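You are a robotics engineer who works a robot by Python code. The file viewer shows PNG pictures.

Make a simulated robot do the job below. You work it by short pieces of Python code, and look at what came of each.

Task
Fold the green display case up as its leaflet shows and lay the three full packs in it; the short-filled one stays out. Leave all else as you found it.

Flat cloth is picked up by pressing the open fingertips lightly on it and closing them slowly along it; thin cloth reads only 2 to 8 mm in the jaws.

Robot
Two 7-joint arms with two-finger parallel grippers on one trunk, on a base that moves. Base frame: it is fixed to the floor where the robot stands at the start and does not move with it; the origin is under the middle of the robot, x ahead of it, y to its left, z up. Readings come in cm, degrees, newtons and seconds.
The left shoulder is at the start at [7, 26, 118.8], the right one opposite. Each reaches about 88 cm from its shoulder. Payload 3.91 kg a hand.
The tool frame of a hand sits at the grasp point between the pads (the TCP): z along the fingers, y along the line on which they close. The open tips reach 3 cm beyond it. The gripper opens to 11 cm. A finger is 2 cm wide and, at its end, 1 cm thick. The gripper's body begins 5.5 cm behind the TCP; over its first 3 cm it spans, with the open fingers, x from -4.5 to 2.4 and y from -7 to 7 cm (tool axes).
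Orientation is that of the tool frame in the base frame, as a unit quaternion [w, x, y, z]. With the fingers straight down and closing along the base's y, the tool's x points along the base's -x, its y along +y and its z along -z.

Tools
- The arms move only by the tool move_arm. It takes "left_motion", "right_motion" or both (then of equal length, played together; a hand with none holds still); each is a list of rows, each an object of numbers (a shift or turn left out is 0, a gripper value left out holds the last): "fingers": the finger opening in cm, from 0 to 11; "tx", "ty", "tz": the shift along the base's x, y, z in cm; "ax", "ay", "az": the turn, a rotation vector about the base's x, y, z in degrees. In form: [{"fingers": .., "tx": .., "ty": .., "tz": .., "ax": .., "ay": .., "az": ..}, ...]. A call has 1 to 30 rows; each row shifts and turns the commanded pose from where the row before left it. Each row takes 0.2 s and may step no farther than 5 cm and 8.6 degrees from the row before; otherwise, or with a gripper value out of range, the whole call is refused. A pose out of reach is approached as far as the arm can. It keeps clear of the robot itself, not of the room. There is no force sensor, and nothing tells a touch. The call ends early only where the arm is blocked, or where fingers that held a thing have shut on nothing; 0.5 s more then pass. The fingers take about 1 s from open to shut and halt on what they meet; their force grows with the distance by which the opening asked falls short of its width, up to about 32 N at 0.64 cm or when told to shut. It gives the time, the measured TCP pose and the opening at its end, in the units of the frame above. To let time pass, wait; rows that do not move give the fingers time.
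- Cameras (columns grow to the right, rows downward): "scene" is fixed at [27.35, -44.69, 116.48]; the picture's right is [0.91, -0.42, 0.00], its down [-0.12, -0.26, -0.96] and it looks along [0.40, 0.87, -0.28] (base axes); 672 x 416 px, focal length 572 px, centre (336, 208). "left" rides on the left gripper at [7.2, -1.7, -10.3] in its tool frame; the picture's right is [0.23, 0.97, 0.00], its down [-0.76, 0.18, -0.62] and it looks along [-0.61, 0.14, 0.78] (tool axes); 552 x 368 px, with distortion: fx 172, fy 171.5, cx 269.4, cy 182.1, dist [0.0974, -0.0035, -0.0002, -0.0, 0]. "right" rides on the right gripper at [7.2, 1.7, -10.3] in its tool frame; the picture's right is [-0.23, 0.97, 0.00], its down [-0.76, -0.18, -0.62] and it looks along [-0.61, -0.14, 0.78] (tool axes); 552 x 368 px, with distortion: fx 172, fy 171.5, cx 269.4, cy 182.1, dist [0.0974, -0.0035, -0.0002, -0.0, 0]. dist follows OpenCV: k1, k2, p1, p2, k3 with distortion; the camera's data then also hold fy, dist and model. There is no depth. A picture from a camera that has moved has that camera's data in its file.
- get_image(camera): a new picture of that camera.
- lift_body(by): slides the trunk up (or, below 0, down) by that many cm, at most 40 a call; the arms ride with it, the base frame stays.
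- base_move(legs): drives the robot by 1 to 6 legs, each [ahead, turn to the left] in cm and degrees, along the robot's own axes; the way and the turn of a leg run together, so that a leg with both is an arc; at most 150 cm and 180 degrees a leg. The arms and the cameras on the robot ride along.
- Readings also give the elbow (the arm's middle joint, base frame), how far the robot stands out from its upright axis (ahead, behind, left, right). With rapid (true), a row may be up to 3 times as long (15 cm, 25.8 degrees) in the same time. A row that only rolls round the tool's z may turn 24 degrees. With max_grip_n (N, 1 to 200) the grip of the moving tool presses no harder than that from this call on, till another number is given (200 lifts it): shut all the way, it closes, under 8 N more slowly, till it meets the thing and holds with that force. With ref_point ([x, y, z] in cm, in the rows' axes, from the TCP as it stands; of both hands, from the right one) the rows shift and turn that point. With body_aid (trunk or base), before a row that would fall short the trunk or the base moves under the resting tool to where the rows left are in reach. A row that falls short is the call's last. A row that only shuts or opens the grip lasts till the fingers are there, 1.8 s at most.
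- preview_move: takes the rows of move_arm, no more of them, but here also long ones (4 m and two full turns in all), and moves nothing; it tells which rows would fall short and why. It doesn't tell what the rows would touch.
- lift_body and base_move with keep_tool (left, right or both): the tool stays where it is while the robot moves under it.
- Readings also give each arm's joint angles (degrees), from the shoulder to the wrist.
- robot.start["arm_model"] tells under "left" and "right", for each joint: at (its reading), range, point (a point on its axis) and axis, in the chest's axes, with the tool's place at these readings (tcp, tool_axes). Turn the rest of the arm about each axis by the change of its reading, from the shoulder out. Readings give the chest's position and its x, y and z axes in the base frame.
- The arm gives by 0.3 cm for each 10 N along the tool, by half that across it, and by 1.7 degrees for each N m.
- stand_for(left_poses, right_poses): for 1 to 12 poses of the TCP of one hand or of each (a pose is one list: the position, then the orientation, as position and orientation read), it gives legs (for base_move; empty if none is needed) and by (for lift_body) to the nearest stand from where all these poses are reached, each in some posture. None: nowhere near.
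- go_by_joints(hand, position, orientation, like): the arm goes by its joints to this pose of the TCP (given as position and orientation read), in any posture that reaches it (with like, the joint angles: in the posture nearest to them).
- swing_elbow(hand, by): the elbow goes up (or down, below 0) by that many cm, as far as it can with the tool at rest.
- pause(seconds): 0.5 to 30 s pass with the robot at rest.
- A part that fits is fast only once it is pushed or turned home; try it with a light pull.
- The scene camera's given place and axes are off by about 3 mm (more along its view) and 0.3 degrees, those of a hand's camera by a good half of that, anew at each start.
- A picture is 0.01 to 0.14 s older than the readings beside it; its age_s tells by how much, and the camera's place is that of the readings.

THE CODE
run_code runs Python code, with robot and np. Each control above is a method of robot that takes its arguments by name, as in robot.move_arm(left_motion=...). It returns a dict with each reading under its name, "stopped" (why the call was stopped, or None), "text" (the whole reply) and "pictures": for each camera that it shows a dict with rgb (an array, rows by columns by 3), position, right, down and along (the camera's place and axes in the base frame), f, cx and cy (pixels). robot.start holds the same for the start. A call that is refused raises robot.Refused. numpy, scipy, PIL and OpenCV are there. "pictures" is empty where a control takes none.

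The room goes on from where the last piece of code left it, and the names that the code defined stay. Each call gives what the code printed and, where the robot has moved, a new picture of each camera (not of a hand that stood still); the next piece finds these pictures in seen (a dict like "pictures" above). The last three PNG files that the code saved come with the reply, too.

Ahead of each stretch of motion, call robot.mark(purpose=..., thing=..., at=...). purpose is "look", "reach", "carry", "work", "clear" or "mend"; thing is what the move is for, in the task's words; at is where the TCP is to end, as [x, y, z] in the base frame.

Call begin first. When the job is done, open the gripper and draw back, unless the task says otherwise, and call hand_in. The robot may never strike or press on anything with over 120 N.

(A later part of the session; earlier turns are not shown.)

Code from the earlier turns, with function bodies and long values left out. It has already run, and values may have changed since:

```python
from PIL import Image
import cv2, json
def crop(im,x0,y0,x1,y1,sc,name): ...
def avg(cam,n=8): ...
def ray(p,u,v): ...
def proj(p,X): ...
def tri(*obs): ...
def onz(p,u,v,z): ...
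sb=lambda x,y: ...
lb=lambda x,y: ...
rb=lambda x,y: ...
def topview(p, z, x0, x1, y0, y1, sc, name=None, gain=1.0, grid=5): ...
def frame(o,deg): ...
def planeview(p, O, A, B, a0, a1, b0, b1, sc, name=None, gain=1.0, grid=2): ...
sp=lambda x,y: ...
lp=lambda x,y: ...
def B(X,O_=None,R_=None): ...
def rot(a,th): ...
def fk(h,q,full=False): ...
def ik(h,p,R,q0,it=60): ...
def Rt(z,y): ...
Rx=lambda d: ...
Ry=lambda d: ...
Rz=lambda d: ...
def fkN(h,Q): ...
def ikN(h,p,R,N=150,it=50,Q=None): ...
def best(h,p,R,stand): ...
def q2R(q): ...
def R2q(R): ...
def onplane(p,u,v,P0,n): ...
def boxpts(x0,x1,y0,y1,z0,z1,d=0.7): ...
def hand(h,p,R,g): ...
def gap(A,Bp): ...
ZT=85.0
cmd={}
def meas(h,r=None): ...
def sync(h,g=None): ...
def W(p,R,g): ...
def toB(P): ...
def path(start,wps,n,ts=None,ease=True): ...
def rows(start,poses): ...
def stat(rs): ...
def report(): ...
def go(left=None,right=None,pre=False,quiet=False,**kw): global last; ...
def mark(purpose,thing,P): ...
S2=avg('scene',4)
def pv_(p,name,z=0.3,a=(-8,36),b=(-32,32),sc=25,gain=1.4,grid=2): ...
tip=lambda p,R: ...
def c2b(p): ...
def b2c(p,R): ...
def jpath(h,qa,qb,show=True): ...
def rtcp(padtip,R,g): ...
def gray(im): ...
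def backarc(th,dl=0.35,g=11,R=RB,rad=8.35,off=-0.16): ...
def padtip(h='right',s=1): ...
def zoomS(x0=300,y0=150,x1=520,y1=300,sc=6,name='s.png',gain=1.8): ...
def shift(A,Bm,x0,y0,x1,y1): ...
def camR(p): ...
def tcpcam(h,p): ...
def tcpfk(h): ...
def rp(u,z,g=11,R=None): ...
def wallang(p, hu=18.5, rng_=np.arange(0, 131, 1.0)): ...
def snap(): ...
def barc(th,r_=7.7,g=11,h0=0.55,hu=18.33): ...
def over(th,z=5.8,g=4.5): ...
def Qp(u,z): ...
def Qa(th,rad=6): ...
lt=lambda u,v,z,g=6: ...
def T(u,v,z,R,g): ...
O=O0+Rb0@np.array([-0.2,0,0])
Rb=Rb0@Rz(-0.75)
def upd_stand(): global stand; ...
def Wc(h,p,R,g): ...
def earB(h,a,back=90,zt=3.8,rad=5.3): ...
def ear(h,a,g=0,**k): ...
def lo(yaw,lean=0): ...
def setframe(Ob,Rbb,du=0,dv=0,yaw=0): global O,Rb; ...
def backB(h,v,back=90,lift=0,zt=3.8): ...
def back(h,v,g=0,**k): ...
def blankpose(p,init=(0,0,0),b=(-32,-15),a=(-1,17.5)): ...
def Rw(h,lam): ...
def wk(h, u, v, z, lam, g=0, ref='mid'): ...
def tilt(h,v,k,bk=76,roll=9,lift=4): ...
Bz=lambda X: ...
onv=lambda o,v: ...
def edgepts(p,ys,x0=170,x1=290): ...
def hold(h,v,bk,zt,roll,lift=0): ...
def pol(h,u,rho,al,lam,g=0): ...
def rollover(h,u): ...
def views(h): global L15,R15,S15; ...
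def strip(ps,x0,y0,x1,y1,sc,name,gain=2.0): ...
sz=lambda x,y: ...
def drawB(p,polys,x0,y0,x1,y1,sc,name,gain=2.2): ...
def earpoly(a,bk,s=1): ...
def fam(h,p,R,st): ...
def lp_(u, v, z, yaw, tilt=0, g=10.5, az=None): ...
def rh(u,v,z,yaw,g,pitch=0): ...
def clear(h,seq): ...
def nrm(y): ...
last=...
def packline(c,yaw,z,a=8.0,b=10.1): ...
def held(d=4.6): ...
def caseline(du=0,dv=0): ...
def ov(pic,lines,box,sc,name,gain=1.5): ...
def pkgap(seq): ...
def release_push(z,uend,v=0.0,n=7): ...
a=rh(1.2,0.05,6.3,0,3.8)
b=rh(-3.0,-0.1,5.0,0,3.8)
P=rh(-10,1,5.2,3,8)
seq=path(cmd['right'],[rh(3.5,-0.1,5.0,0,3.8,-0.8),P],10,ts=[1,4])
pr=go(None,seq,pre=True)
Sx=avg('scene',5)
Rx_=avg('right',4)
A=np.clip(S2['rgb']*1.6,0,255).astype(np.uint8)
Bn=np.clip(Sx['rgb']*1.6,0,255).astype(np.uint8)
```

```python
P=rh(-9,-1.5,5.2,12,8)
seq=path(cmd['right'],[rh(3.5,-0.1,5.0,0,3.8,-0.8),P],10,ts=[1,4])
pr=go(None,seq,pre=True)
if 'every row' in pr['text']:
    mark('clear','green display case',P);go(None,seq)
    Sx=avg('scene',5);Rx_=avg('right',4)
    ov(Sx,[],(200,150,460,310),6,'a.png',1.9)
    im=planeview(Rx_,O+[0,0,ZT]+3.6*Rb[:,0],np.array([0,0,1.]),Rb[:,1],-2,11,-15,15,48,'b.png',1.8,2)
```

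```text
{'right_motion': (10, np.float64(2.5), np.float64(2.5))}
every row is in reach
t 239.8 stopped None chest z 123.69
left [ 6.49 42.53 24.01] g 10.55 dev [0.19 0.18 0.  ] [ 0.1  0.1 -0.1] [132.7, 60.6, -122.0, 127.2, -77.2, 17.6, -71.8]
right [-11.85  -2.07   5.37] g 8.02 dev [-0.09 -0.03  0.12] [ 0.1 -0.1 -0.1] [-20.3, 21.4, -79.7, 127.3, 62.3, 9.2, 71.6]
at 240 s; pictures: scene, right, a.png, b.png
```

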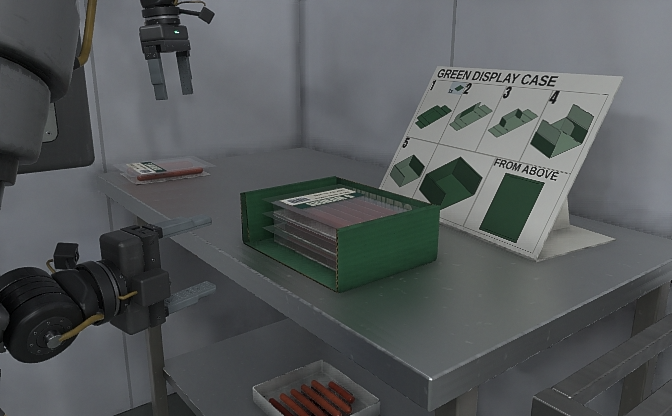

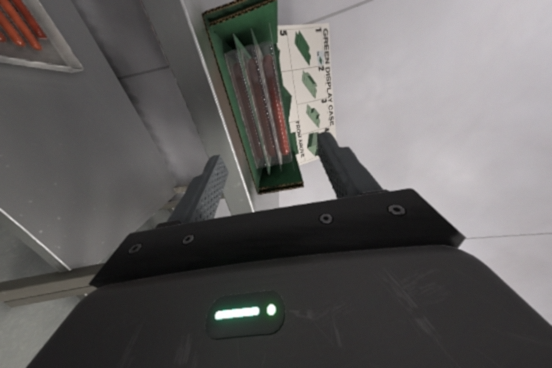

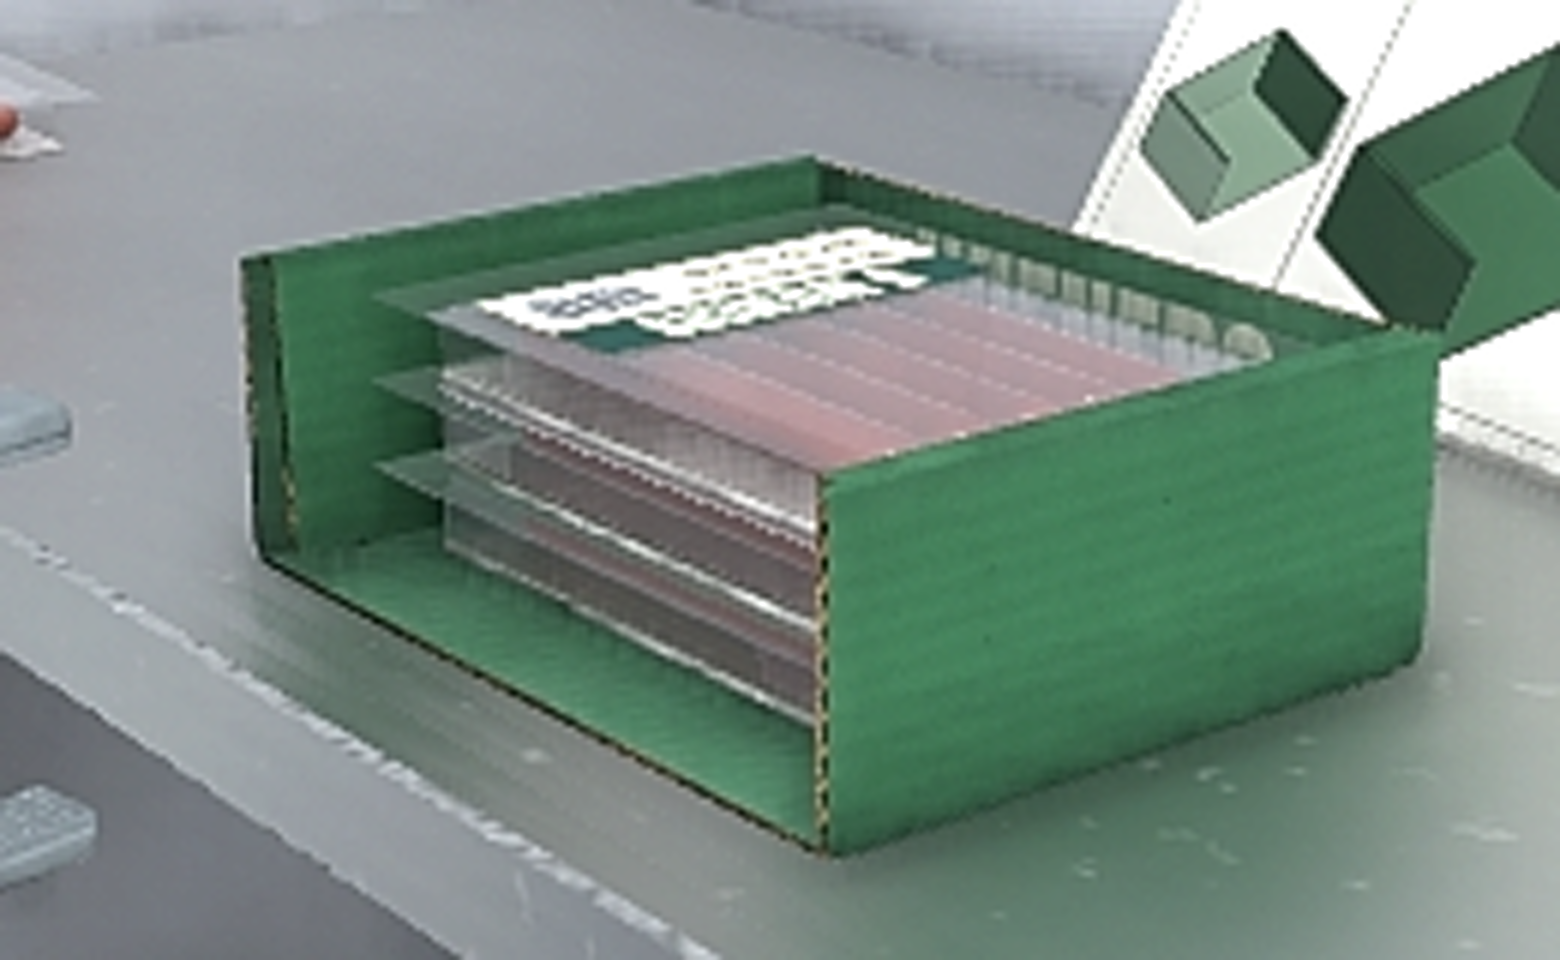

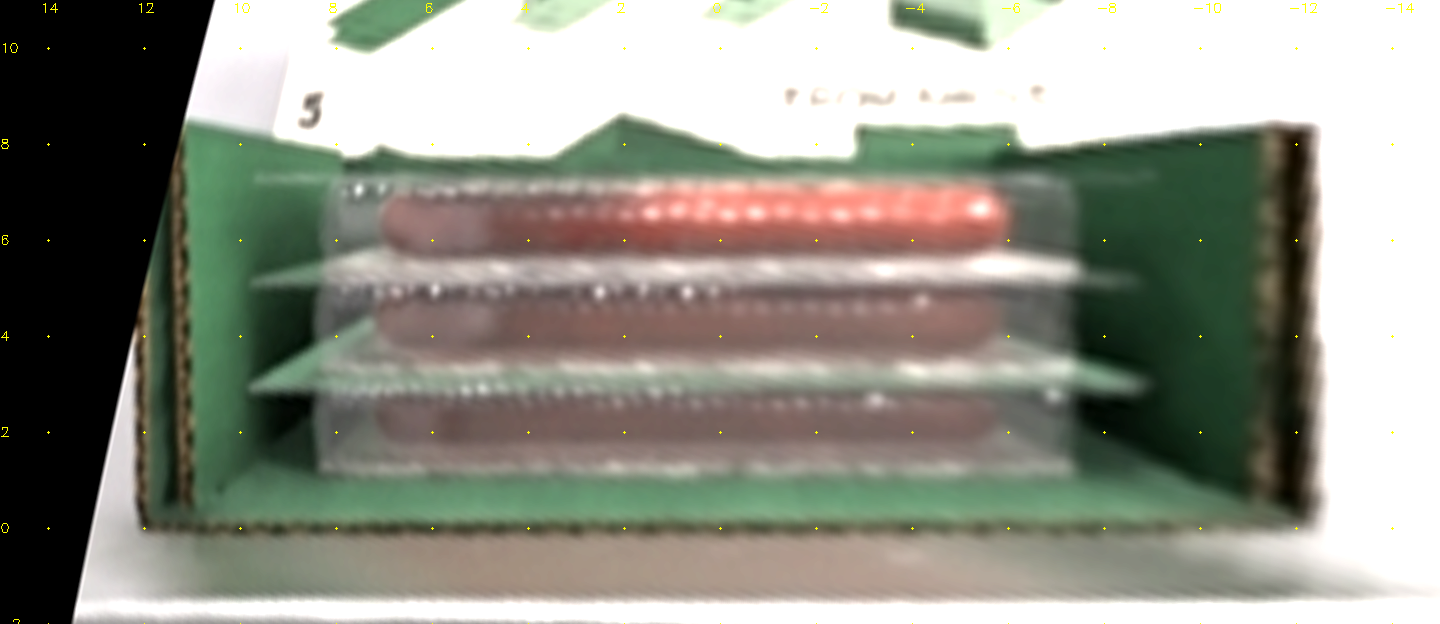

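Request:
hand_in()

```text
Handed in.
```

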